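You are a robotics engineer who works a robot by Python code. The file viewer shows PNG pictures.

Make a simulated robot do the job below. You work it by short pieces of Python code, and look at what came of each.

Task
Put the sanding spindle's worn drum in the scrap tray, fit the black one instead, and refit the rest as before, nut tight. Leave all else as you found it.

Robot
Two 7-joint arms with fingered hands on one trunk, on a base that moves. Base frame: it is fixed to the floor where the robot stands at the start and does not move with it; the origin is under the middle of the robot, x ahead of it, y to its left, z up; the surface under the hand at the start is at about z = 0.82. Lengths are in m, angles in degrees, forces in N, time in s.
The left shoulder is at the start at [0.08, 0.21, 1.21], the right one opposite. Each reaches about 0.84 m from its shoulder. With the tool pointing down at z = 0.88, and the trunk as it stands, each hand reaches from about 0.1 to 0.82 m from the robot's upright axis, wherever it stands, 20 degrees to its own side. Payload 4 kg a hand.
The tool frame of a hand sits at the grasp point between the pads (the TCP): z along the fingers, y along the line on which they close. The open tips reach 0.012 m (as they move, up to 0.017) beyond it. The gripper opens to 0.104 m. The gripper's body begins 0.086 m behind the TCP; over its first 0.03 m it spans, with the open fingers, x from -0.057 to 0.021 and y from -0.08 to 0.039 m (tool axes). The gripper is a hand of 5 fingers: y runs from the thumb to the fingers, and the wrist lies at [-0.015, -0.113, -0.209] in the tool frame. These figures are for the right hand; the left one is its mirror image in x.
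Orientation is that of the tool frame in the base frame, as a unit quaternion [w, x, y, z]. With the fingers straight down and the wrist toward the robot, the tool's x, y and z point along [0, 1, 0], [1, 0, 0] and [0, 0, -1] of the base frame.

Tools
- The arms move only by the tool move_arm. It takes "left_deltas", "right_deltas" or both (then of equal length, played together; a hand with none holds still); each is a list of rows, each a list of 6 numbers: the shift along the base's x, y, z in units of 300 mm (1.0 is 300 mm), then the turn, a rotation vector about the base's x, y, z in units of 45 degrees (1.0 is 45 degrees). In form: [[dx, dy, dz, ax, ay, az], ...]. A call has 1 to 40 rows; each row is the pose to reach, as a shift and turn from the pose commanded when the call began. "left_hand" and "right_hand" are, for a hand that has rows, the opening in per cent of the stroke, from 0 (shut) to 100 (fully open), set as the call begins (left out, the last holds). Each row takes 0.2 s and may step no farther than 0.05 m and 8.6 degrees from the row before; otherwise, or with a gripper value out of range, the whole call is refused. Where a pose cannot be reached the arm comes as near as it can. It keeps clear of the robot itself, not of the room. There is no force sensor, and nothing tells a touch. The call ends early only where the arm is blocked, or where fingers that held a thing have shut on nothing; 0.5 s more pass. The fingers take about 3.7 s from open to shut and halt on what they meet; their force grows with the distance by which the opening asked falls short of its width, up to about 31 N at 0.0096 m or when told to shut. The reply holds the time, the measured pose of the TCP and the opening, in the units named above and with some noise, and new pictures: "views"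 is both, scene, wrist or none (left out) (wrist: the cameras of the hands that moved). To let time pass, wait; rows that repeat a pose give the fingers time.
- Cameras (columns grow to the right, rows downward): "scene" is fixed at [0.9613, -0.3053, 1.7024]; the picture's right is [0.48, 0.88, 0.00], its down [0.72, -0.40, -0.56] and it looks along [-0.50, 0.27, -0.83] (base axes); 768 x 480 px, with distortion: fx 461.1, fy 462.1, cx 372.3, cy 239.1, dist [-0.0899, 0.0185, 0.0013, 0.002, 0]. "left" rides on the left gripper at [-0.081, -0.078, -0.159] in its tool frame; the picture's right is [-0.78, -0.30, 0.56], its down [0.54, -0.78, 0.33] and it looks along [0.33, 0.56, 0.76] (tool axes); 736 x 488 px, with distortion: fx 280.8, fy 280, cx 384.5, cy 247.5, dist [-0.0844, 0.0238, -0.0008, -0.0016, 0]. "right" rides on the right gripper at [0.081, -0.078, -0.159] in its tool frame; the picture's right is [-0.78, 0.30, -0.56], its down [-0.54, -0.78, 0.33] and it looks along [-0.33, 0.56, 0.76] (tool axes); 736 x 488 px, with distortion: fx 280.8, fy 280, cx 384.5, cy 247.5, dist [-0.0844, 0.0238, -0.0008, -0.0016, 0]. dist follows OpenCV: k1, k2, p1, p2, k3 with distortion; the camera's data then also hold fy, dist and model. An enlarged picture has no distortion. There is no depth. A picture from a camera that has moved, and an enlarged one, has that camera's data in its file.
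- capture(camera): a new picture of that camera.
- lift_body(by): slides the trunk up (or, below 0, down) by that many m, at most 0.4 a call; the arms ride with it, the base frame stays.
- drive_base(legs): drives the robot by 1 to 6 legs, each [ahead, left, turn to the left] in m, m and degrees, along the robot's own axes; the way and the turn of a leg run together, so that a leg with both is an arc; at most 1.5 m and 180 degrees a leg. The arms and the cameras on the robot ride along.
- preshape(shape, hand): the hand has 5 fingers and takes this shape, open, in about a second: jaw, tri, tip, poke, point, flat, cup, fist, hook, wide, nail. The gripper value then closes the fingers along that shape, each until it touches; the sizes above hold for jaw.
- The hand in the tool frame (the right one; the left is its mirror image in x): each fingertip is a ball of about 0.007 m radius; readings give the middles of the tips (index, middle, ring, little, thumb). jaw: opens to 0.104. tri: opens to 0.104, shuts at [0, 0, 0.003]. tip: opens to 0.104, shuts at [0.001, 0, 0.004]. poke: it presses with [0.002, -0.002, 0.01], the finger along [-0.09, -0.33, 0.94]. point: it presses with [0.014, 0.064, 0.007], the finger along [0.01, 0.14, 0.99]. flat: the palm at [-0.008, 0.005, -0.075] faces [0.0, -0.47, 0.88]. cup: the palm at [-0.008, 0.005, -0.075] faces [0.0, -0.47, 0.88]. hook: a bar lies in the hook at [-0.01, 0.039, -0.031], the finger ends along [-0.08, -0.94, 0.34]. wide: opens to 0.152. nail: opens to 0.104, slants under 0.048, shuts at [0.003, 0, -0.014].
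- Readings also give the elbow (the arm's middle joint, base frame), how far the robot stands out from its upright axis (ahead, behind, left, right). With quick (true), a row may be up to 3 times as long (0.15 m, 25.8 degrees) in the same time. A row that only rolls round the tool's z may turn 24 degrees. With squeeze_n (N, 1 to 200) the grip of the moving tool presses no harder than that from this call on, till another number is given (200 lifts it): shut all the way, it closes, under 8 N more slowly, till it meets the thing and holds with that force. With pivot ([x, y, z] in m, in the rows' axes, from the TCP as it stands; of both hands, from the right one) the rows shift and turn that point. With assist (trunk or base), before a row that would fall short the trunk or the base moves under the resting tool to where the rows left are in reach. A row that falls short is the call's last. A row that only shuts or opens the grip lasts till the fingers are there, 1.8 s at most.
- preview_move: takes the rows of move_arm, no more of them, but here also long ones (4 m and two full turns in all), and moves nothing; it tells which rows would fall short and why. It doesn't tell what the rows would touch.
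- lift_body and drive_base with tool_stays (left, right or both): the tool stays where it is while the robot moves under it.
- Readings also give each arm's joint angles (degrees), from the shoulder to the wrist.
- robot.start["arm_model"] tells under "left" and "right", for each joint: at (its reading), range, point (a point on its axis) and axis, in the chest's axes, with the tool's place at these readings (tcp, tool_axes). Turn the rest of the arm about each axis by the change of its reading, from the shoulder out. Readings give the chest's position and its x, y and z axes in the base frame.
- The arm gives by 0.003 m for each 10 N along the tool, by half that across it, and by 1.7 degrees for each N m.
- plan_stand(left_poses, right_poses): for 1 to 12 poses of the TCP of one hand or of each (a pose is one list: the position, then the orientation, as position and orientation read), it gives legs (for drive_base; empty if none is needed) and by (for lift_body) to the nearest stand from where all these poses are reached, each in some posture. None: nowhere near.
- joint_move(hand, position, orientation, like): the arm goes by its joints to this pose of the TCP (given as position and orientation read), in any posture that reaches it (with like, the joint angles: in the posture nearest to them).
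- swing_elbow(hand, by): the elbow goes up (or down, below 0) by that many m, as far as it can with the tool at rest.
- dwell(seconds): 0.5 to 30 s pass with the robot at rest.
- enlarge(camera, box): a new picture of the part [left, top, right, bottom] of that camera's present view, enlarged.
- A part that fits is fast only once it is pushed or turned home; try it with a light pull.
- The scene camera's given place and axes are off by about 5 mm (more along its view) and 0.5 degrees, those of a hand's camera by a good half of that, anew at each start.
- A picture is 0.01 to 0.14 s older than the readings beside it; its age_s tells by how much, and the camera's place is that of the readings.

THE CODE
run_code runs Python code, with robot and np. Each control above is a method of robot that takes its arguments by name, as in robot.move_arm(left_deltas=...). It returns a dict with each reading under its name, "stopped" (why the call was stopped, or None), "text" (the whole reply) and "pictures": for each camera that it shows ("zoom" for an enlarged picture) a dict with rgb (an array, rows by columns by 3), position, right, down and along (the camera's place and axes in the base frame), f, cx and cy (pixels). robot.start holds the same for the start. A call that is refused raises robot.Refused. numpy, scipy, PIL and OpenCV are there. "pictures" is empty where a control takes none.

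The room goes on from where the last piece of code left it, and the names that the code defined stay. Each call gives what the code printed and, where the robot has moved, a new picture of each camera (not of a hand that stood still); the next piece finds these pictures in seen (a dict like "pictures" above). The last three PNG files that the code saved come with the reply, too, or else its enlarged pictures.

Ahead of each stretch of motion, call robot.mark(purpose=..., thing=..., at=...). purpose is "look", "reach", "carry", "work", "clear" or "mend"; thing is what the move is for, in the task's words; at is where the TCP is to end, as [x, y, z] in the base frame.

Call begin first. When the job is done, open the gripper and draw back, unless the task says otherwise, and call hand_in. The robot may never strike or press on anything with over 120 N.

Request:
begin()

```text
The code runs in /workdir/runs/start0.
time: 0.0
left_position: [0.5563, 0.2314, 1.2133]
left_orientation: [0.0, 0.707, 0.708, -0.001]
left_grip_width: 0.1038
left_shape: jaw
left_fingertips: [[-0.0065, 0.0578, 0.003], [0.0109, 0.0589, 0.0039], [0.0282, 0.0596, -0.0001], [0.0433, 0.0573, -0.0195], [-0.0003, -0.059, 0.0018]]
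left_joint angles: [32.8, 87.6, -35.7, 84.0, 50.9, -112.4, 26.5]
left_elbow: [0.3271, 0.3825, 1.1767]
right_position: [0.5344, -0.252, 1.1224]
right_orientation: [-0.001, 0.707, 0.707, 0.0]
right_grip_width: 0.1036
right_shape: jaw
right_fingertips: [[0.0055, 0.0581, 0.0027], [-0.0103, 0.0593, 0.0036], [-0.0281, 0.0592, 0.0001], [-0.0434, 0.0568, -0.0185], [-0.0009, -0.0577, 0.0017]]
right_joint angles: [29.8, 64.9, -25.3, 97.8, 32.6, -115.5, 15.5]
right_elbow: [0.3025, -0.3493, 1.0663]
trunk travel left (down, up): [-0.585, 0.255]
robot x, y, heading: [-0.0009, -0.0005, -0.1]
stands out: [0.632, 0.27, 0.457, 0.416]
chest position: [0.0037, -0.0, 1.2088]
chest axes: [[1.0, 0.0, -0.0031], [0.0, 1.0, 0.0], [0.0031, 0.0, 1.0]]
at 0 s; pictures: scene, right, left
```

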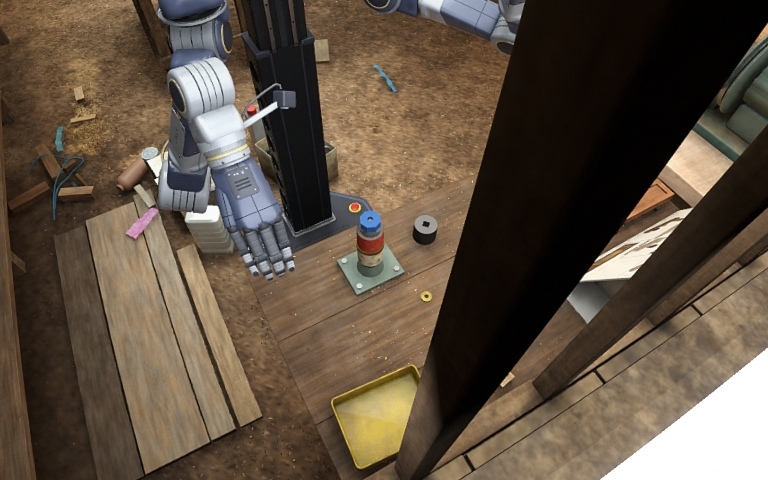

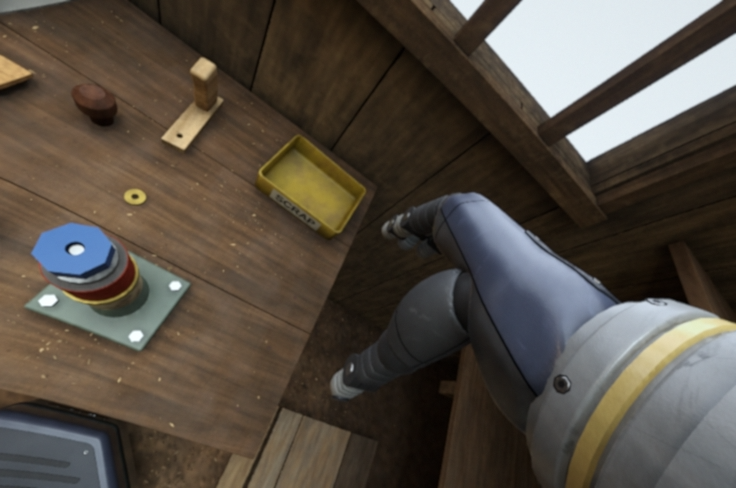

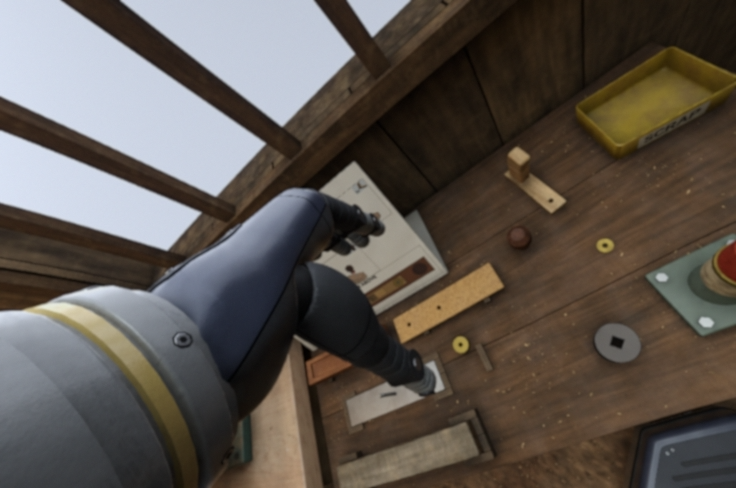

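```python
from PIL import Image
print(robot.start.keys())
print(robot.start['arm_model'])
for k,p in robot.start['pictures'].items():
    print(k,{a:b for a,b in p.items() if a!='rgb'})
z1=robot.enlarge(camera='scene',box=[325,195,455,315])
z2=robot.enlarge(camera='right',box=[10,200,210,360])
z3=robot.enlarge(camera='left',box=[576,220,736,380])
print({a:b for a,b in z1['pictures']['zoom'].items() if a!='rgb'}, z1['pictures']['zoom']['rgb'].shape)
```

```text
dict_keys(['stopped', 'text', 'time', 'left_position', 'left_orientation', 'left_grip_width', 'left_shape', 'left_fingertips', 'left_joint angles', 'left_elbow', 'right_position', 'right_orientation', 'right_grip_width', 'right_shape', 'right_fingertips', 'right_joint angles', 'right_elbow', 'trunk travel left (down, up)', 'robot x, y, heading', 'stands out', 'chest position', 'chest axes', 'pictures', 'arm_model'])
{'left': {'at': [32.79, 87.63, -35.68, 83.96, 50.92, -112.41, 26.54], 'range': [[-107.0, 107.0], [-66.0, 124.0], [-147.0, 147.0], [2.0, 147.0], [-164.0, 164.0], [-115.0, 115.0], [-172.0, 172.0]], 'point': [[0.0761, 0.21, 0.0703], [0.0763, 0.21, 0.0003], [0.1519, 0.2587, -0.0032], [0.3214, 0.3817, -0.0276], [0.3466, 0.3304, 0.0521], [0.4339, 0.2462, 0.2161], [0.4763, 0.2463, 0.1604]], 'axis': [[-0.0031, 0.0, 1.0], [0.5416, -0.8406, 0.0016], [-0.84, -0.5411, 0.0388], [0.4214, -0.6959, -0.5815], [-0.4282, 0.4125, -0.8041], [-0.3548, -0.895, -0.2702], [-0.6051, -0.0005, 0.7961]], 'slides': [False, False, False, False, False, False, False], 'tcp': [0.5483, 0.2313, 0.0074], 'tool_axes': [[-0.001, 1.0, -0.0002], [1.0, 0.001, 0.0042], [0.0042, -0.0002, -1.0]]}, 'right': {'at': [29.81, 64.88, -25.33, 97.82, 32.56, -115.51, 15.47], 'range': [[-107.0, 107.0], [-66.0, 124.0], [-147.0, 147.0], [2.0, 147.0], [-164.0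, 164.0], [-115.0, 115.0], [-172.0, 172.0]], 'point': [[0.0761, -0.21, 0.0703], [0.0763, -0.21, 0.0003], [0.1471, -0.2506, -0.0377], [0.3015, -0.3487, -0.1427], [0.3258, -0.3172, -0.0531], [0.4137, -0.2683, 0.1244], [0.4561, -0.2682, 0.0687]], 'axis': [[0.0031, 0.0, -1.0], [-0.4972, -0.8676, -0.0016], [0.7869, -0.4501, -0.4221], [-0.293, -0.8745, 0.3864], [0.4309, 0.24, 0.8699], [0.2125, -0.9639, 0.1607], [0.6059, 0.0009, -0.7955]], 'slides': [False, False, False, False, False, False, False], 'tcp': [0.5282, -0.253, -0.0842], 'tool_axes': [[-0.0003, 1.0, 0.001], [1.0, 0.0003, 0.0051], [0.0051, 0.001, -1.0]]}}
scene {'position': array([ 0.9613, -0.3053,  1.7024]), 'right': array([0.4803, 0.8771, 0.    ]), 'down': array([ 0.724 , -0.3965, -0.5644]), 'along': array([-0.4951,  0.2711, -0.8255]), 'f': 461.1, 'cx': 372.3, 'cy': 239.1, 'fy': 462.1, 'dist': array([-0.0899,  0.0185,  0.0013,  0.002 ,  0.    ]), 'model': 'radial', 'age_s': 0.021}
right {'position': array([ 0.4564, -0.1731,  1.2798]), 'right': array([ 0.2965, -0.7766,  0.5558]), 'down': array([-0.7771, -0.5344, -0.3322]), 'along': array([ 0.555 , -0.3334, -0.7621]), 'f': 280.8, 'cx': 384.5, 'cy': 247.5, 'fy': 280.0, 'dist': array([-0.0844,  0.0238, -0.0008, -0.0016,  0.    ]), 'model': 'radial', 'age_s': 0.023}
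left {'position': array([0.4781, 0.1497, 1.3721]), 'right': array([-0.2954, -0.7771, -0.5558]), 'down': array([-0.7782,  0.5332, -0.3317]), 'along': array([ 0.5541,  0.3345, -0.7623]), 'f': 280.8, 'cx': 384.5, 'cy': 247.5, 'fy': 280.0, 'dist': array([-0.0844,  0.0238, -0.0008, -0.0016,  0.    ]), 'model': 'radial', 'age_s': 0.039}
{'position': array([ 0.9613, -0.3053,  1.7024]), 'right': array([0.4803, 0.8771, 0.    ]), 'down': array([ 0.724 , -0.3965, -0.5644]), 'along': array([-0.4951,  0.2711, -0.8255]), 'f': 1842.1, 'cx': 313.0, 'cy': 176.3, 'age_s': 0.021} (480, 768, 3)
at 0 s; pictures: 002_zoom.png, 003_zoom.png, 004_zoom.png
```

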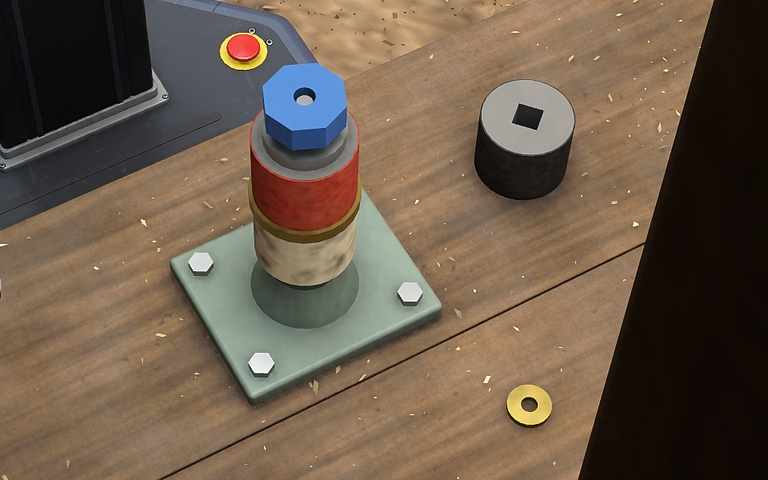

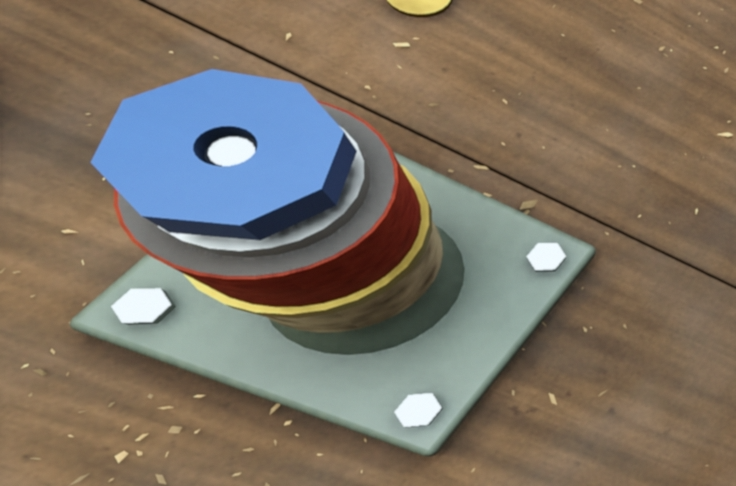

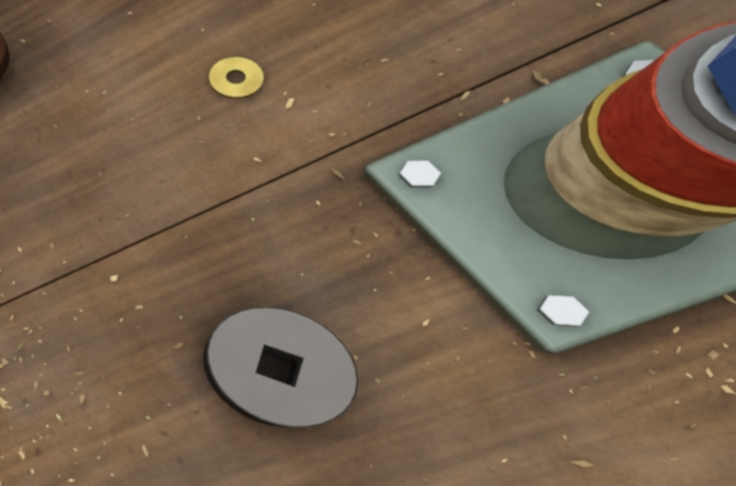

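```python
import cv2
def zoom(cam,box,name=None):
    p=robot.enlarge(camera=cam,box=box)['pictures']['zoom']
    if name: Image.fromarray(p['rgb']).save(name)
    return p
S1=zoom('scene',[340,205,404,245],'s1.png')
S2=zoom('scene',[335,238,407,283],'s2.png')
S3=zoom('scene',[397,212,453,247],'s3.png')
for p in (S1,S2,S3): print(p['f'],p['cx'],p['cy'])
```

```text
5524.7 387.7 408.6
4914.7 398.2 11.7
6297.7 -337.1 371.2
at 0 s; pictures: s1.png, s2.png, s3.png
```

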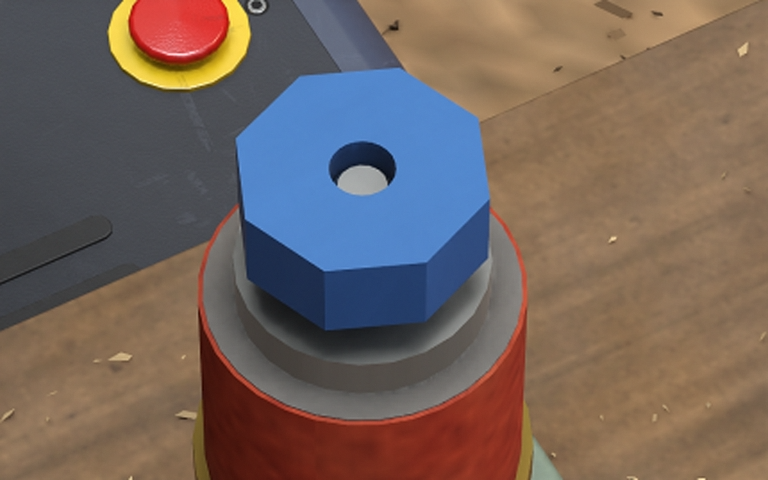

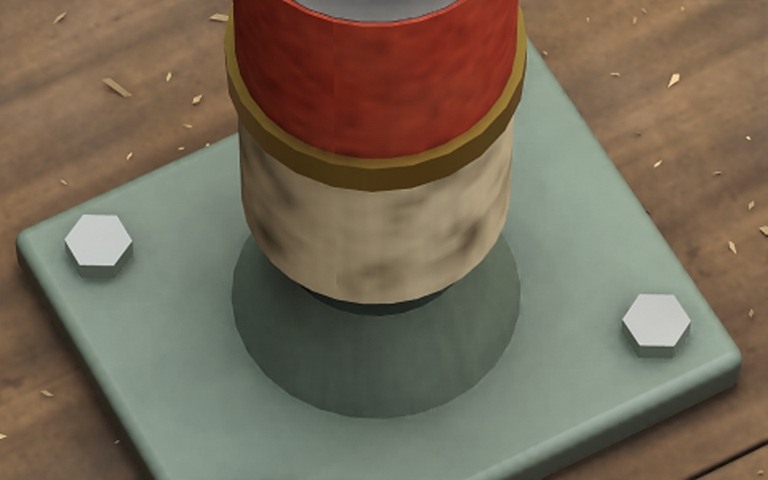

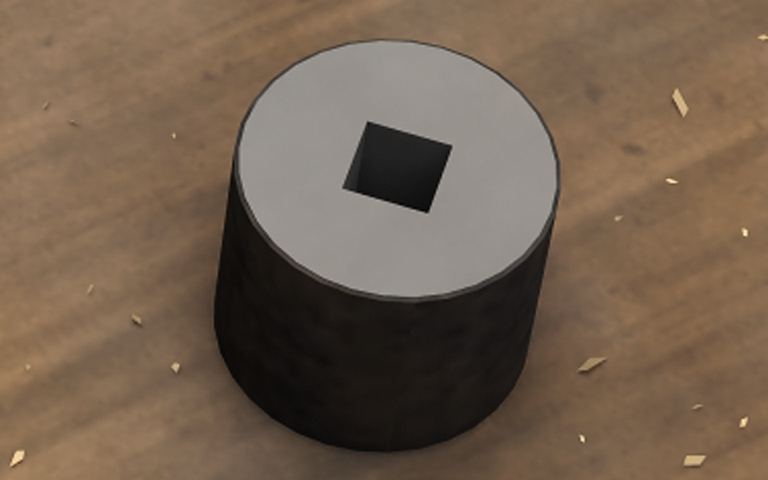

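```python
R1=zoom('right',[25,215,155,301],'r1.png')
L1=zoom('left',[640,225,736,310],'l1.png')
L2=zoom('left',[580,315,660,368],'l2.png')
for p in (R1,L1,L2): print(p['f'],p['cx'],p['cy'],p['position'],p['rgb'].shape)
```

```text
1421.0 1951.9 183.4 [ 0.4564 -0.1731  1.2798] (486, 736, 3)
1474.9 -1353.1 126.2 [0.4781 0.1497 1.3721] (486, 736, 3)
2210.4 -1612.8 -551.3 [0.4781 0.1497 1.3721] (486, 736, 3)
at 0 s; pictures: r1.png, l1.png, l2.png
```

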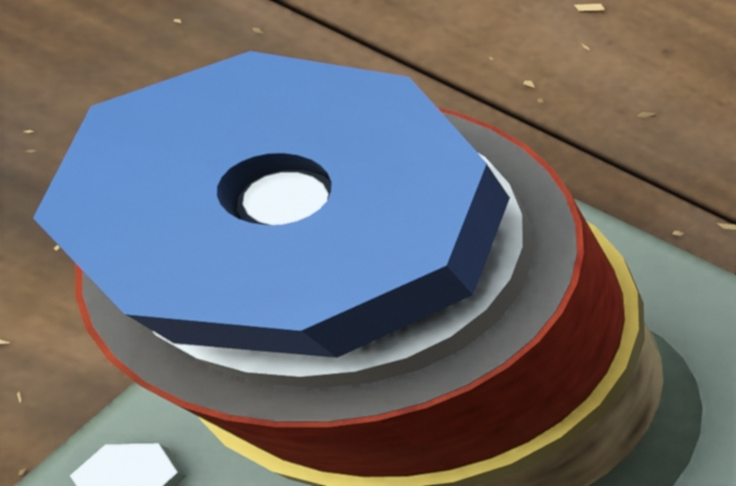

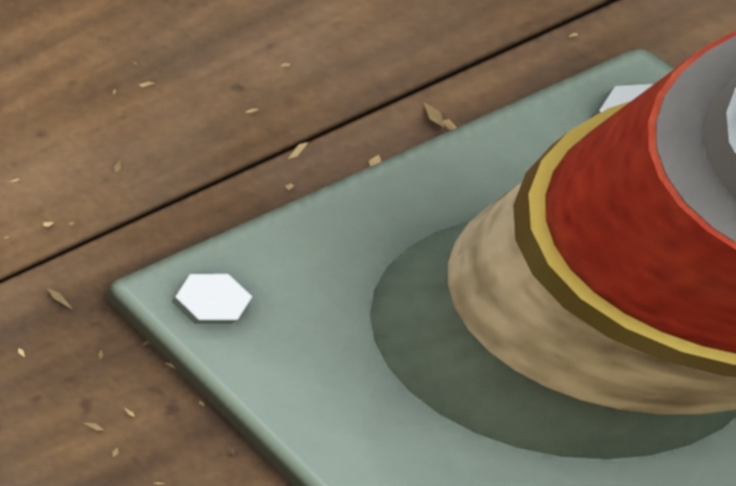

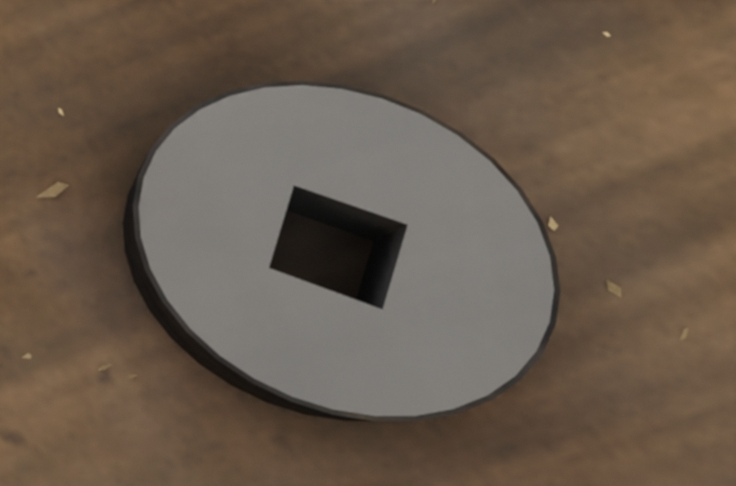

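```python
np.set_printoptions(precision=4,suppress=True,linewidth=150)
Z1=z1['pictures']['zoom'];Z2=z2['pictures']['zoom'];Z3=z3['pictures']['zoom']
def ray(p,u,v):
    if p.get('dist') is not None and 'fy' in p:
        K=np.array([[p['f'],0,p['cx']],[0,p['fy'],p['cy']],[0,0,1]])
        x,y=cv2.undistortPointsIter(np.array([[[u,v]]],float),K,np.array(p['dist'],float),None,None,(3,100,1e-9))[0,0]
    else:
        x=(u-p['cx'])/p['f'];y=(v-p['cy'])/p['f']
    d=np.array(p['right'])*x+np.array(p['down'])*y+np.array(p['along'])
    return np.array(p['position']),d/np.linalg.norm(d)
def proj(p,X):
    X=np.atleast_2d(X)-p['position']
    z=X@p['along'];x=X@p['right']/z;y=X@p['down']/z
    if p.get('dist') is not None and 'fy' in p:
        k1,k2,p1,p2,k3=p['dist'];r2=x*x+y*y;k=1+k1*r2+k2*r2*r2
        x,y=x*k+2*p1*x*y+p2*(r2+2*x*x),y*k+p1*(r2+2*y*y)+2*p2*x*y
        return np.c_[x*p['f']+p['cx'],y*p['fy']+p['cy']]
    return np.c_[x*p['f']+p['cx'],y*p['f']+p['cy']]
def tri(*obs):
    A=np.zeros((3,3));b=np.zeros(3);rs=[ray(*o) for o in obs]
    for o,d in rs:
        M=np.eye(3)-np.outer(d,d);A+=M;b+=M@o
    X=np.linalg.solve(A,b)
    return X,[round(float(np.linalg.norm(np.cross(X-o,d))),4) for o,d in rs]
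def onz(p,u,v,z):
    o,d=ray(p,u,v);return o+d*(z-o[2])/d[2]
print('nut top',tri((S1,362.5,168),(R1,274,189)))
print('stud',tri((S1,362.5,184),(R1,286,198)))
print('black top',tri((S3,397.5,167),(L2,338,246)))
print('bolt +x+y',tri((Z1,410,292),(Z3,420,173)))
print('bolt +x-y',tri((Z1,261,363),(Z2,546,256)))
print('bolt -x-y',tri((Z1,201,262),(Z2,418,409)))
print('bolt -x+y',tri((Z3,564,310),(Z2,142,305)))
print('washer',tri((Z1,529.5,404),(Z3,236,76)), tri((Z1,529.5,404),(robot.start['pictures']['right'],135,197)))
so=[(301,76),(402,68),(478,117),(489,198),(426,262),(324,271),(245,218),(236,139)]
ro=[(34,217),(92,105),(250,51),(408,76),(486,166),(446,266),(302,331),(127,315)]
for k in range(8):
    res=[tri((S1,*so[i]),(R1,*ro[(i+k)%8])) for i in range(8)]
    print(k,np.std([r[0][2] for r in res]),np.mean([r[1][0] for r in res]))
```

```text
nut top (array([ 0.4965, -0.0564,  0.9979]), [0.0012, 0.0012])
stud (array([ 0.4966, -0.0565,  0.9939]), [0.0012, 0.0012])
black top (array([0.4835, 0.0923, 0.87  ]), [0.0011, 0.0011])
bolt +x+y (array([ 0.5362, -0.0134,  0.8413]), [0.0009, 0.0009])
bolt +x-y (array([ 0.5333, -0.1031,  0.8345]), [0.0005, 0.0005])
bolt -x-y (array([ 0.4618, -0.1034,  0.8354]), [0.0009, 0.0009])
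bolt -x+y (array([ 0.4627, -0.0147,  0.8393]), [0.0019, 0.0019])
washer (array([0.6197, 0.0112, 0.8287]), [0.0012, 0.0012]) (array([0.6168, 0.015 , 0.8188]), [0.0006, 0.0006])
0 0.013983206238317461 0.0047625
1 0.02612127789533426 0.0087125
2 0.03435026514899049 0.0117875
3 0.03733044956339756 0.012125
4 0.034543316928101114 0.011899999999999999
5 0.026457933259821483 0.0087
6 0.014397485141005405 0.004987500000000001
7 0.0003268166473038572 0.0012124999999999998
at 0 s; pictures: none, as the robot has not moved
```

```python
A1=zoom('right',[150,40,400,250],'a1.png')
A2=zoom('left',[290,150,520,340],'a2.png')
A3=zoom('scene',[200,170,360,290],'a3.png')
```

```text
at 0 s; pictures: a1.png, a2.png, a3.png
```

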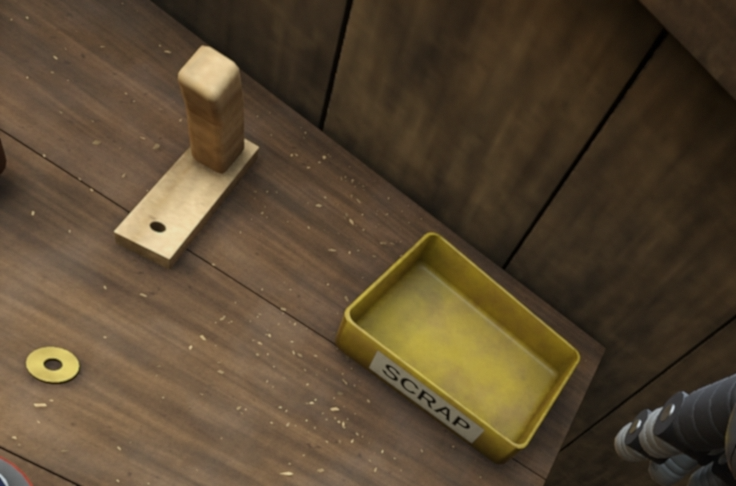

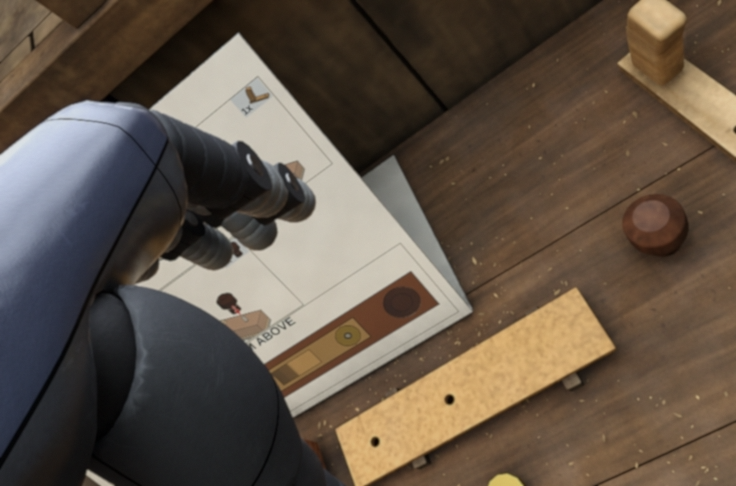

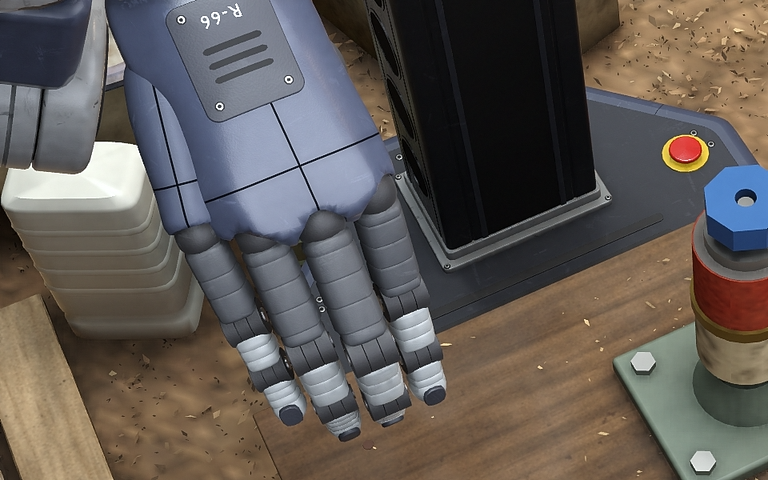

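```python
def ortho(p,z,xr=(0.35,0.95),yr=(-0.35,0.25),res=0.0005):
    xs=np.arange(xr[1],xr[0],-res);ys=np.arange(yr[1],yr[0],-res)
    X,Y=np.meshgrid(xs,ys,indexing='ij')
    uv=proj(p,np.c_[X.ravel(),Y.ravel(),np.full(X.size,z)]).reshape(X.shape+(2,)).astype(np.float32)
    return cv2.remap(p['rgb'],uv[...,0],uv[...,1],cv2.INTER_LINEAR)
tiles={'scene':[zoom('scene',b) for b in ([260,270,388,350],[340,280,468,360],[380,185,508,265],[290,340,418,420],[370,235,498,315])],
'right':[zoom('right',b) for b in ([0,150,180,270],[140,170,320,290],[140,270,320,390],[20,310,200,430],[120,90,300,210])],
'left':[zoom('left',b) for b in ([576,150,736,256],[576,230,736,336],[560,310,720,416],[470,250,630,356],[470,340,630,446])]}
O={}
for k,ts in tiles.items():
    im=ortho(robot.start['pictures'][k],0.82)
    for t in ts:
        o=ortho(t,0.82);m=cv2.erode((o.sum(2)>0).astype(np.uint8),np.ones((5,5)))>0;im[m]=o[m]
    O[k]=im;Image.fromarray(im).save(f'o_{k}.png')
```

```text
at 0 s; pictures: o_scene.png, o_right.png, o_left.png
```

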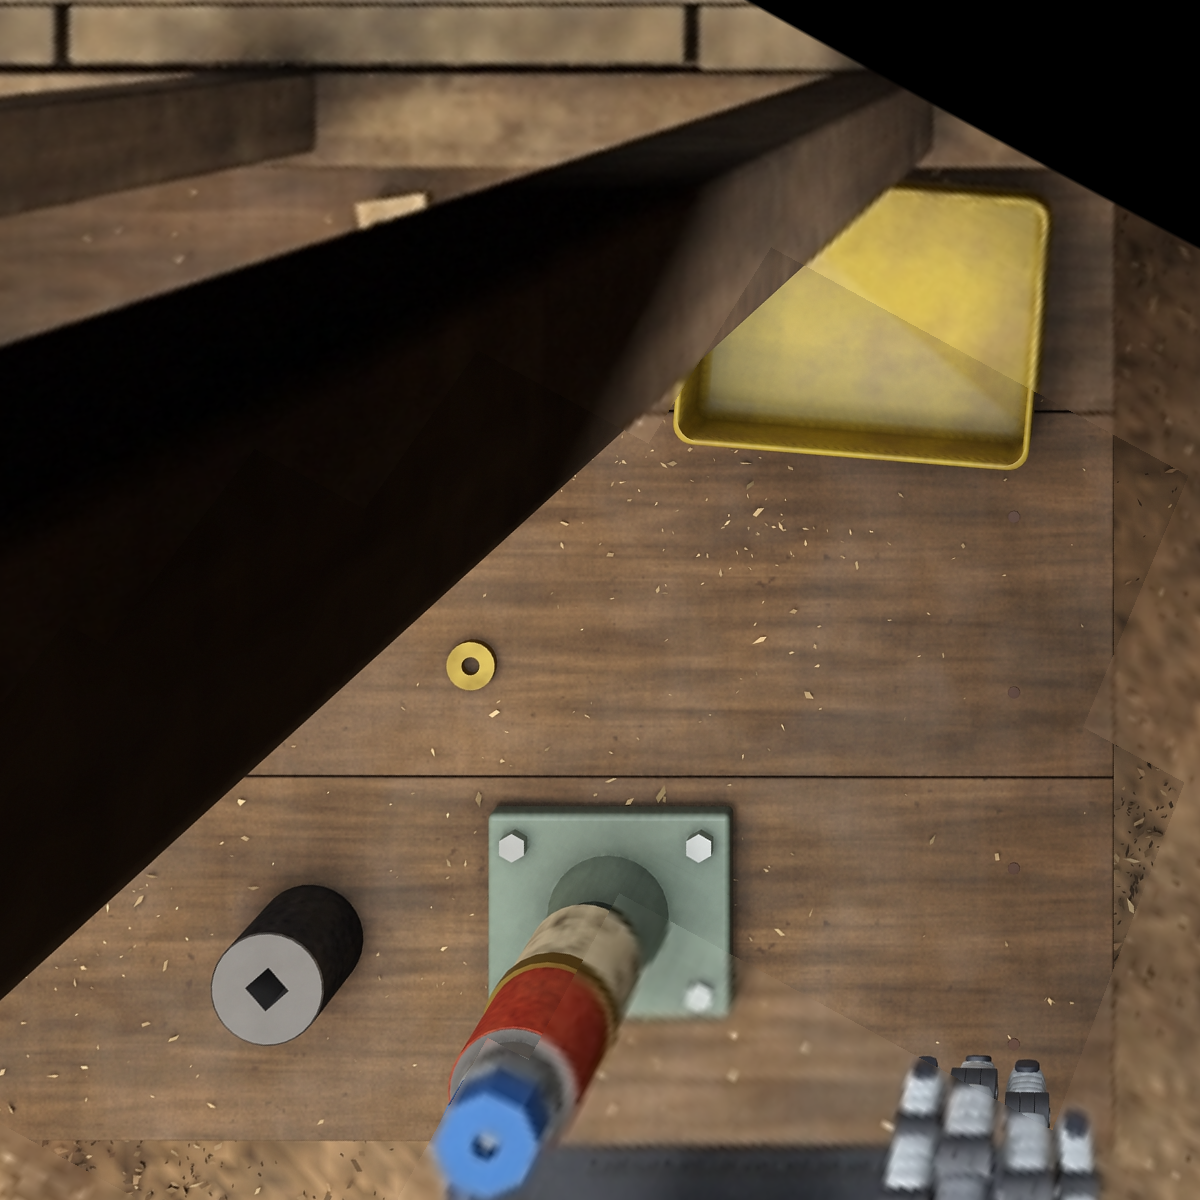

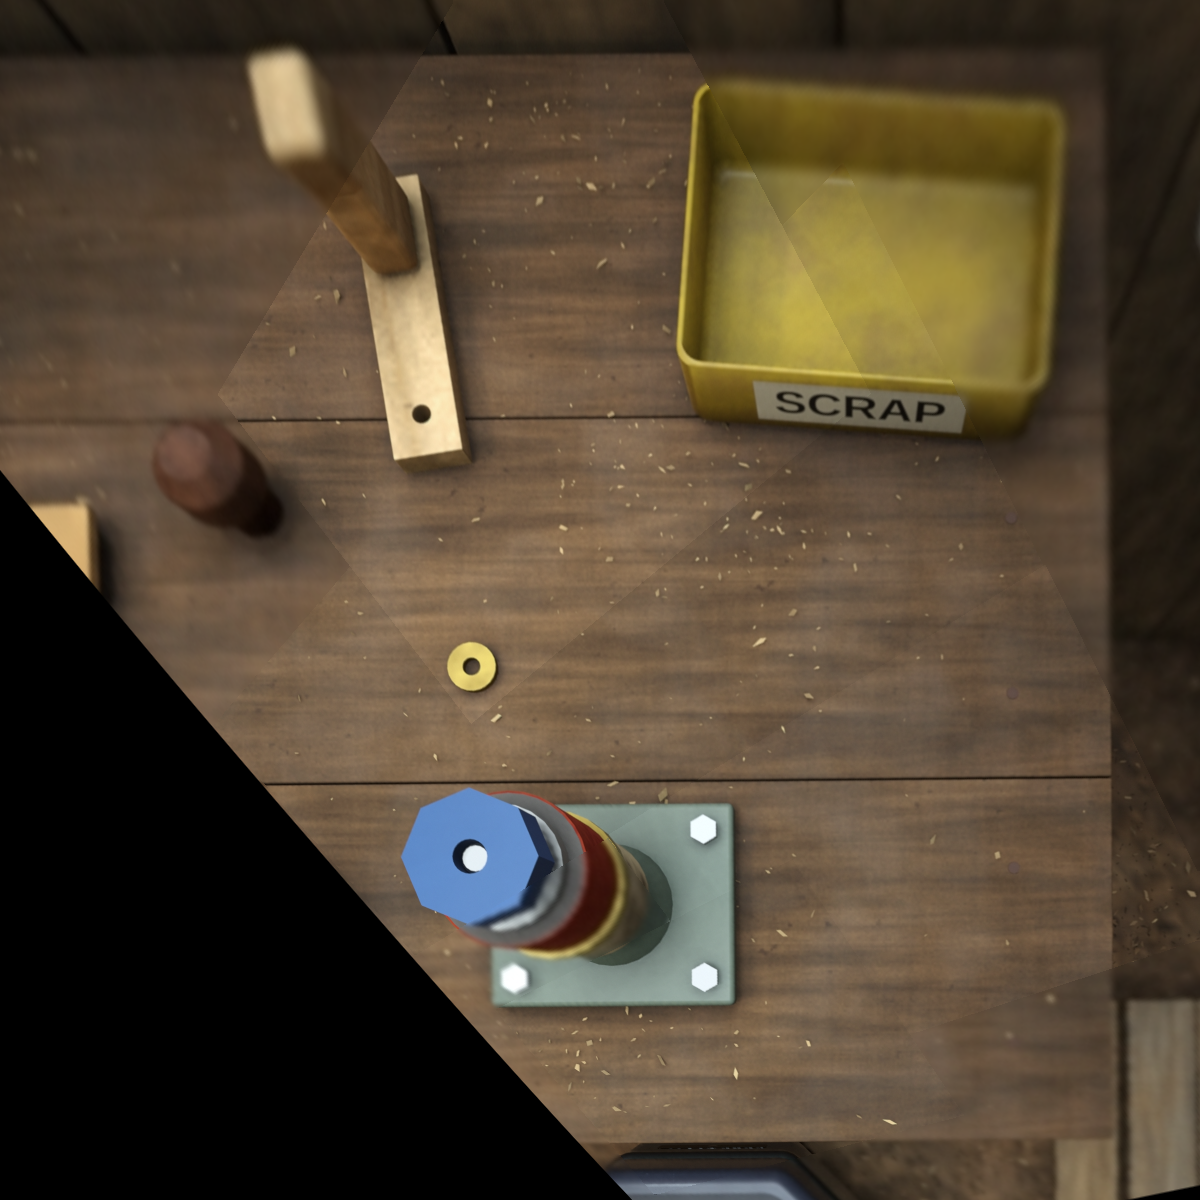

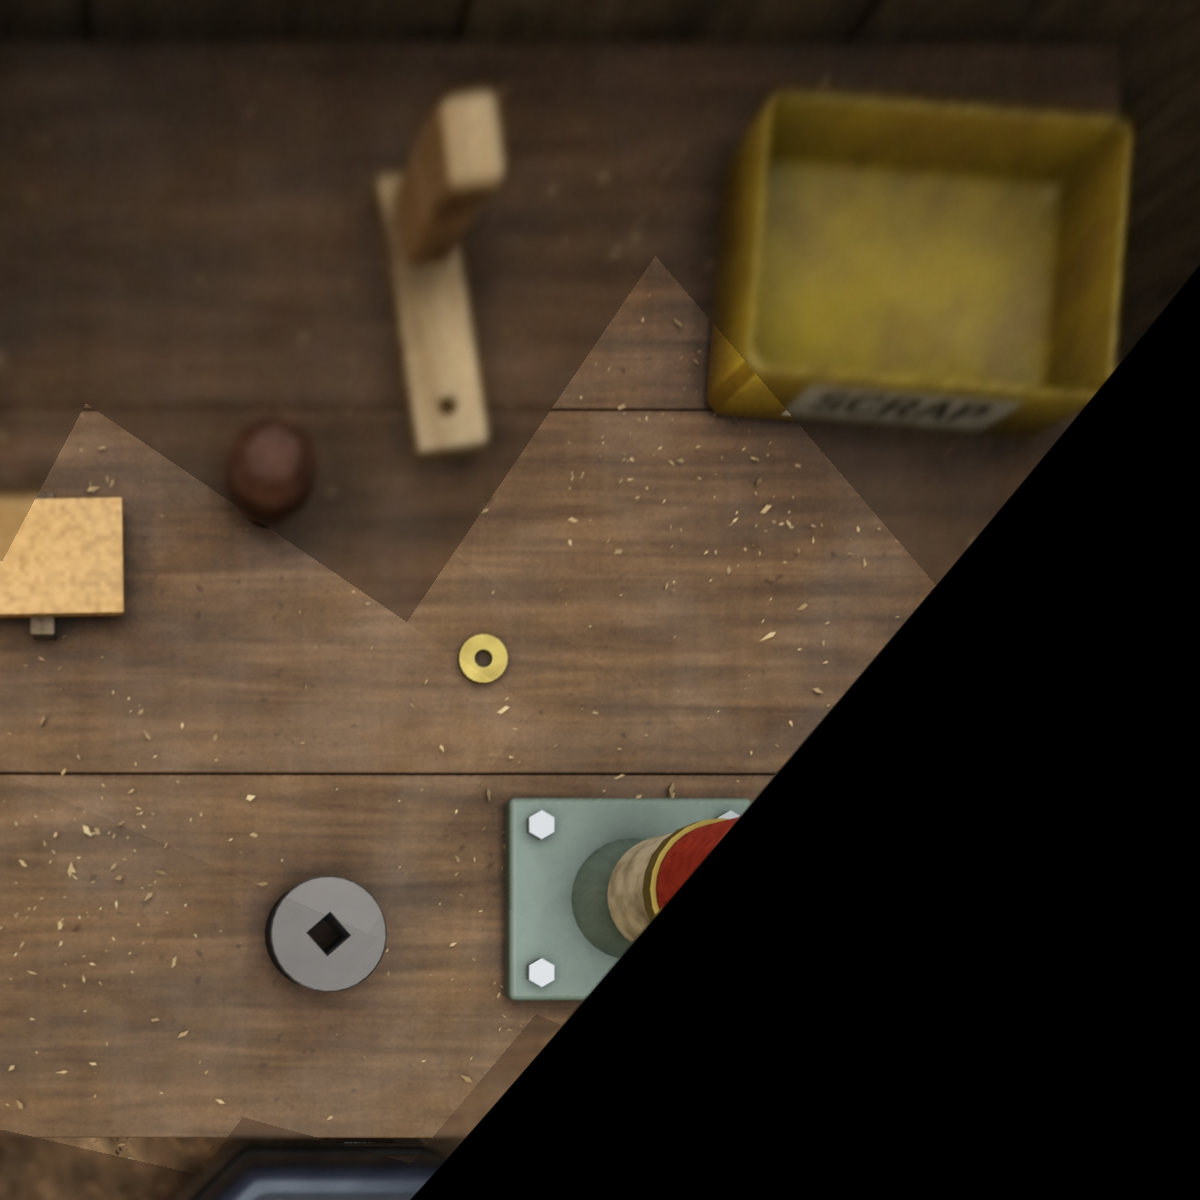

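```python
from scipy.spatial.transform import Rotation as Rot
from scipy.optimize import least_squares
def hp(im):
    g=cv2.cvtColor(im,cv2.COLOR_RGB2GRAY).astype(np.float32)
    return cv2.GaussianBlur(g,(0,0),1.0)-cv2.GaussianBlur(g,(0,0),6)
H={k:hp(v) for k,v in O.items()}
def match(a,b,u,v,w=12,s=16):
    t=a[v-w:v+w+1,u-w:u+w+1];r=cv2.matchTemplate(b[v-w-s:v+w+s+1,u-w-s:u+w+s+1],t,cv2.TM_CCOEFF_NORMED)
    _,m,_,(x,y)=cv2.minMaxLoc(r)
    if not(0<x<2*s and 0<y<2*s): return None,0
    dx=0.5*(r[y,x-1]-r[y,x+1])/(r[y,x-1]-2*r[y,x]+r[y,x+1]);dy=0.5*(r[y-1,x]-r[y+1,x])/(r[y-1,x]-2*r[y,x]+r[y+1,x])
    return (u+x+dx-s,v+y+dy-s),m
chips=[(494,713),(433,751),(759,639),(808,694),(757,512),(564,523),(563,545),(855,566),(781,727),(612,780),(997,857),(779,932),(932,839),(241,802),(349,929),(444,948),(173,1038),(210,1104),(138,901),(669,464),(716,579),(1050,1000),(321,1122),(793,610),(145,1024)]
P0=robot.start['pictures']
def o2w(u,v): return np.array([0.95-v*0.0005,0.25-u*0.0005,0.82])
obs=[] # (pt id, cam, pic, u,v)
pts=[] # (x,y,zgroup)
for c in chips:
    o=[('scene',c)]
    for k in('right','left'):
        q,m=match(H['scene'],H[k],*c)
        if m>0.75:o.append((k,q))
    if len(o)>1:
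        for k,q in o: obs.append((len(pts),k,ray(P0[k],*proj(P0[k],o2w(*q))[0])[1]))
        pts.append((*o2w(*c)[:2],0))
print(len(pts),len(obs))
def addpt(g,*o):
    X=tri(*[x[1:] for x in o])[0]
    for k,p,u,v in o: obs.append((len(pts),k,ray(p,u,v)[1]))
    pts.append((X[0],X[1],g))
nchips=len(pts)
for i in range(8): addpt(1,('scene',S1,*so[i]),('right',R1,*ro[(i+7)%8]))
addpt(2,('scene',S2,656,320),('left',L1,213,297))
addpt(2,('scene',Z1,261,363),('right',Z2,546,256))
addpt(2,('scene',S2,98.5,240),('right',Z2,418,409))
addpt(2,('left',Z3,564,310),('right',Z2,142,305))
for a,b in zip([(367,121),(452,146),(429,213),(342,188)],[(383,309),(270,267),(294,185),(407,225)]): addpt(3,('scene',S3,*a),('left',L2,*b))
cams=['scene','right','left'];sig={'scene':(0.005,0.5),'right':(0.003,0.3),'left':(0.003,0.3)}
def resid(x):
    C={k:x[6*i:6*i+6] for i,k in enumerate(cams)};zs=x[18:22];P=x[22:].reshape(-1,2);r=[]
    Rs={k:Rot.from_rotvec(C[k][3:]).as_matrix() for k in cams}
    for i,k,d in obs:
        X=np.r_[P[i],zs[pts[i][2]]]-(P0[k]['position']+C[k][:3])
        r+=list(np.cross(X,Rs[k]@d)/0.0002)
    for k in cams: r+=list(C[k][:3]/sig[k][0])+list(np.degrees(C[k][3:])/sig[k][1])
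    r.append((zs[0]-0.82)/0.003)
    r+=list((P[nchips:nchips+8].mean(0)-P[nchips+8:nchips+12].mean(0))/0.0003)
    return np.array(r)
x0=np.r_[np.zeros(18),0.82,0.998,0.836,0.87,np.array(pts)[:,:2].ravel()]
sol=least_squares(resid,x0,x_scale=0.001)
x=sol.x
for i,k in enumerate(cams): print(k,x[6*i:6*i+3],np.degrees(x[6*i+3:6*i+6]))
print(x[18:22],np.std(sol.fun));P=x[22:].reshape(-1,2)
print(P[nchips:]);print(P[nchips:nchips+8].mean(0),P[nchips+8:nchips+12].mean(0),P[-4:].mean(0))
cov=np.linalg.inv(sol.jac.T@sol.jac);print(np.sqrt(np.diag(cov))[18:24])
d=P[nchips:nchips+8]-P[nchips:nchips+8].mean(0);print(np.linalg.norm(d,axis=1),np.degrees(np.arctan2(d[:,1],d[:,0])))
d=P[-4:]-P[-4:].mean(0);print(np.linalg.norm(d,axis=1),np.degrees(np.arctan2(d[:,1],d[:,0])))
BA0=x.copy();chipXY=P[:nchips].copy()
```

```text
25 63
scene [-0.0054 -0.0011 -0.0142] [0.4406 0.1148 0.2682]
right [ 0.0009  0.0035 -0.0025] [-0.2588 -0.3647 -0.2343]
left [ 0.0011 -0.0032 -0.    ] [0.206  0.2631 0.2884]
[0.8276 1.0024 0.843  0.8713] 1.6649017379346
[[ 0.4782 -0.0588]
 [ 0.4843 -0.044 ]
 [ 0.4986 -0.0381]
 [ 0.5131 -0.0441]
 [ 0.5193 -0.0585]
 [ 0.5131 -0.0732]
 [ 0.4987 -0.0792]
 [ 0.4843 -0.0734]
 [ 0.5345 -0.014 ]
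 [ 0.5352 -0.1039]
 [ 0.4651 -0.1041]
 [ 0.4645 -0.0151]
 [ 0.4717  0.0911]
 [ 0.4825  0.1005]
 [ 0.4921  0.09  ]
 [ 0.4812  0.0804]]
[ 0.4987 -0.0587] [ 0.4999 -0.0593] [0.4819 0.0905]
[0.0025 0.002  0.0024 0.0023 0.0021 0.0021]
[0.0205 0.0206 0.0206 0.0205 0.0206 0.0205 0.0206 0.0206] [-179.5603  134.5726   90.1357   45.2897    0.497   -45.3512  -90.0737 -134.3757]
[0.0102 0.0101 0.0102 0.0101] [176.8219  86.4519  -2.9137 -93.6785]
at 0 s; pictures: none, as the robot has not moved
```

```python
r=sol.fun[:3*len(obs)].reshape(-1,3)*0.2
for (i,k,d),e in zip(obs,r):
    if np.linalg.norm(e)>0.4: print(i,k,np.round(pts[i],3),e.round(2))
print(sol.fun[3*len(obs):])
sol=least_squares(resid,x0,x_scale=0.001,loss='soft_l1',f_scale=1.5)
x=sol.x
for i,k in enumerate(cams): print(k,x[6*i:6*i+3],np.degrees(x[6*i+3:6*i+6]))
print(x[18:22],np.std(sol.fun));P=x[22:].reshape(-1,2)
r=sol.fun[:3*len(obs)].reshape(-1,3)*0.2
for (i,k,d),e in zip(obs,r):
    if np.linalg.norm(e)>0.3: print(i,k,np.round(pts[i],3),e.round(2))
```

```text
0 scene [0.593 0.003 0.   ] [ 0.43  0.19 -0.11]
0 right [0.593 0.003 0.   ] [-0.61 -0.02 -0.19]
1 scene [0.574 0.034 0.   ] [ 0.46  0.21 -0.12]
1 right [0.574 0.034 0.   ] [-0.87  0.01 -0.22]
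3 scene [ 0.603 -0.154  0.   ] [ 0.27  0.32 -0.05]
3 left [ 0.603 -0.154  0.   ] [-0.45 -0.05 -0.07]
6 right [ 0.678 -0.032  0.   ] [-0.36  0.32 -0.08]
13 scene [0.549 0.13  0.   ] [0.16 0.45 0.15]
13 left [0.549 0.13  0.   ] [-0.07 -0.43  0.01]
14 scene [0.485 0.075 0.   ] [-2.73 -2.1   0.57]
14 right [0.485 0.075 0.   ] [2.8  1.26 0.85]
15 scene [0.476 0.028 0.   ] [ 0.55  0.33 -0.18]
15 right [0.476 0.028 0.   ] [-0.86 -0.52 -0.26]
15 left [0.476 0.028 0.   ] [ 0.26  0.36 -0.08]
21 right [ 0.45  -0.275  0.   ] [ 0.38 -0.12  0.03]
23 left [ 0.645 -0.147  0.   ] [-0.36 -0.24  0.02]
35 right [ 0.462 -0.103  2.   ] [-0.25 -0.36 -0.06]
36 left [ 0.463 -0.015  2.   ] [ 0.31  0.36 -0.12]
36 right [ 0.463 -0.015  2.   ] [-0.39 -0.48 -0.18]
[-1.0815 -0.2124 -2.8359  0.8813  0.2296  0.5364  0.2931  1.1782 -0.8284 -0.8626 -1.2156 -0.781   0.3558 -1.0508 -0.003   0.6866  0.877   0.9615
  2.533  -3.8846  2.0397]
scene [-0.0028 -0.0024 -0.0045] [ 0.1906 -0.107   0.1996]
right [ 0.0028 -0.0002  0.001 ] [-0.1031  0.1379 -0.3026]
left [-0.0015  0.001  -0.001 ] [-0.0297  0.0406  0.1974]
[0.8214 1.0011 0.8371 0.8652] 1.980415334347048
2 scene [ 0.63 -0.13  0.  ] [ 0.23  0.32 -0.02]
2 left [ 0.63 -0.13  0.  ] [-0.34 -0.13 -0.03]
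3 scene [ 0.603 -0.154  0.   ] [ 0.21  0.46 -0.01]
3 left [ 0.603 -0.154  0.   ] [-0.37 -0.08 -0.04]
9 scene [ 0.56  -0.056  0.   ] [-0.2  -0.32 -0.  ]
9 left [ 0.56  -0.056  0.   ] [0.34 0.08 0.02]
14 scene [0.485 0.075 0.   ] [-3.29 -3.97  0.06]
14 right [0.485 0.075 0.   ] [4.25 0.16 0.29]
23 scene [ 0.645 -0.147  0.   ] [ 0.25  0.32 -0.03]
23 left [ 0.645 -0.147  0.   ] [-0.38 -0.29  0.04]
at 0 s; pictures: none, as the robot has not moved
```

```python
obs=[o for o in obs if not(o[0]==14 and o[1]=='right')]
sol=least_squares(resid,x0,x_scale=0.001,loss='soft_l1',f_scale=1.5)
x=sol.x
for i,k in enumerate(cams): print(k,x[6*i:6*i+3],np.degrees(x[6*i+3:6*i+6]))
print(x[18:22],np.std(sol.fun));P=x[22:].reshape(-1,2)
print(P[nchips:nchips+8].mean(0),P[nchips+8:nchips+12].mean(0),P[-4:].mean(0))
d=P[nchips:nchips+8]-P[nchips:nchips+8].mean(0);print(np.linalg.norm(d,axis=1),np.degrees(np.arctan2(d[:,1],d[:,0])))
d=P[-4:]-P[-4:].mean(0);print(np.linalg.norm(d,axis=1),np.degrees(np.arctan2(d[:,1],d[:,0])))
print(P[nchips+8:nchips+12])
BA0=x.copy();chipXY=P[:nchips].copy();AX=P[nchips:nchips+8].mean(0);BLK=P[-4:].mean(0);ZT=x[18]
def axes(p): return np.c_[p['right'],p['down'],p['along']]
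CORR={k:(axes(P0[k]).T@x[6*i:6*i+3],axes(P0[k]).T@x[6*i+3:6*i+6]) for i,k in enumerate(cams)}
def cor(p,k):
    q=dict(p);A=axes(p);t,w=CORR[k];q['position']=p['position']+A@t
    A=A@Rot.from_rotvec(w).as_matrix();q['right'],q['down'],q['along']=A.T;return q
s1,s2,s3,r1,l1,l2,zz2,zz3=cor(S1,'scene'),cor(S2,'scene'),cor(S3,'scene'),cor(R1,'right'),cor(L1,'left'),cor(L2,'left'),cor(Z2,'right'),cor(Z3,'left')
def ring(o,c=None,z0=0.95):
    c=AX if c is None else c
    f=lambda x:[np.linalg.norm(onz(p,u,v,x[0])[:2]-c)-x[1] for p,l in o for u,v in l]
    s=least_squares(f,[z0,0.02]);return s.x,np.abs(s.fun).max().round(4)
print('nut bot',ring([(s1,[(247,278),(325,331),(426,321),(488,258)]),(r1,[(337,357),(473,293),(509,198)])]))
print('nut hole',ring([(s1,[(329,168),(396,168),(362,141),(362,195)]),(r1,[(217,192),(331,186)])],z0=1.0))
print('stud',ring([(s1,[(337,183),(388,183),(362,165)]),(r1,[(243,200),(328,195),(290,171),(280,224)])],z0=1.0))
print('washer top',ring([(s1,[(365,365),(234,255),(493,255)]),(r1,[(300,376),(522,230)])]))
print('washer bot',ring([(s1,[(365,391),(240,305),(487,310)]),(r1,[(315,389),(492,325)])]))
print('red top',ring([(s1,[(365,424),(198,285),(527,285)]),(r1,[(300,428),(584,240),(75,285)])]))
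print('red bot',ring([(s2,[(375,159),(236,65),(515,65)]),(r1,[(380,478),(624,300)]),(l1,[(547,205)])]))
print('brass top',ring([(s2,[(375,168),(224,42),(527,42)]),(r1,[(639,310)]),(l1,[(528,205)])]))
print('brass bot',ring([(s2,[(375,191),(229,92),(522,92)]),(l1,[(514,215)])]))
print('worn bot',ring([(s2,[(375,304),(244,210),(509,210)]),(l1,[(447,272),(690,413)]),(r1,[(662,375)])]))
print('cone bot',ring([(s2,[(377,418),(232,297),(521,295)]),(l1,[(371,315)])]))
print('black top',ring([(s3,[(234,160),(561,180),(390,39),(400,302)]),(l2,[(559,290),(300,82)])],BLK,0.87))
print('black bot',ring([(s3,[(214,320),(385,451),(526,360)])],BLK,0.82))
a1=cor(A1,'right');sc=cor(P0['scene'],'scene');lf=cor(P0['left'],'left')
print('tray',tri((a1,346,314),(lf,577,107)),tri((a1,432,234),(lf,669,47)),tri((a1,521,447),(sc,332,401)),tri((a1,579,356),(sc,359,469)))
print('sill',tri((cor(P0['right'],'right'),470,57),(lf,378,78)))
```

```text
scene [-0.0024 -0.0026 -0.0029] [ 0.1539 -0.1503  0.1957]
right [ 0.0031 -0.0007  0.0016] [-0.0834  0.207  -0.3008]
left [-0.0019  0.0017 -0.0011] [-0.0639 -0.0002  0.1919]
[0.8205 1.001  0.8362 0.8643] 0.5081997621894873
[ 0.499  -0.0598] [ 0.4991 -0.0599] [0.4812 0.0922]
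[0.0208 0.0209 0.0209 0.0208 0.0209 0.0208 0.0209 0.0209] [-179.7384  134.3866   89.9827   45.1599    0.3242  -45.53    -90.1978 -134.4843]
[0.0103 0.0102 0.0104 0.0102] [176.7833  86.2935  -2.9412 -93.8403]
[[ 0.5346 -0.014 ]
 [ 0.535  -0.1055]
 [ 0.4635 -0.1056]
 [ 0.4632 -0.0143]]
nut bot (array([0.9846, 0.0207]), np.float64(0.0001))
nut hole (array([1.001 , 0.0053]), np.float64(0.0001))
stud (array([0.9967, 0.004 ]), np.float64(0.0002))
washer top (array([0.9766, 0.0209]), np.float64(0.0002))
washer bot (array([0.9687, 0.0206]), np.float64(0.0004))
red top (array([0.9684, 0.0268]), np.float64(0.0001))
red bot (array([0.9243, 0.0269]), np.float64(0.0004))
brass top (array([0.924 , 0.0288]), np.float64(0.0001))
brass bot (array([0.9157, 0.0287]), np.float64(0.0001))
worn bot (array([0.871 , 0.0267]), np.float64(0.0003))
cone bot (array([0.8313, 0.0297]), np.float64(0.0002))
black top (array([0.8638, 0.0267]), np.float64(0.0002))
black bot (array([0.8204, 0.0269]), np.float64(0.0001))
tray (array([ 0.7932, -0.0942,  0.8766]), [0.0476, 0.0476]) (array([ 0.7268, -0.1351,  1.0193]), [0.0101, 0.0101]) (array([ 0.7317, -0.2636,  0.8636]), [0.0003, 0.0003]) (array([ 0.8541, -0.2736,  0.862 ]), [0.0003, 0.0003])
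sill (array([-0.0861,  0.0344,  1.5475]), [0.1471, 0.1471])
at 0 s; pictures: none, as the robot has not moved
```

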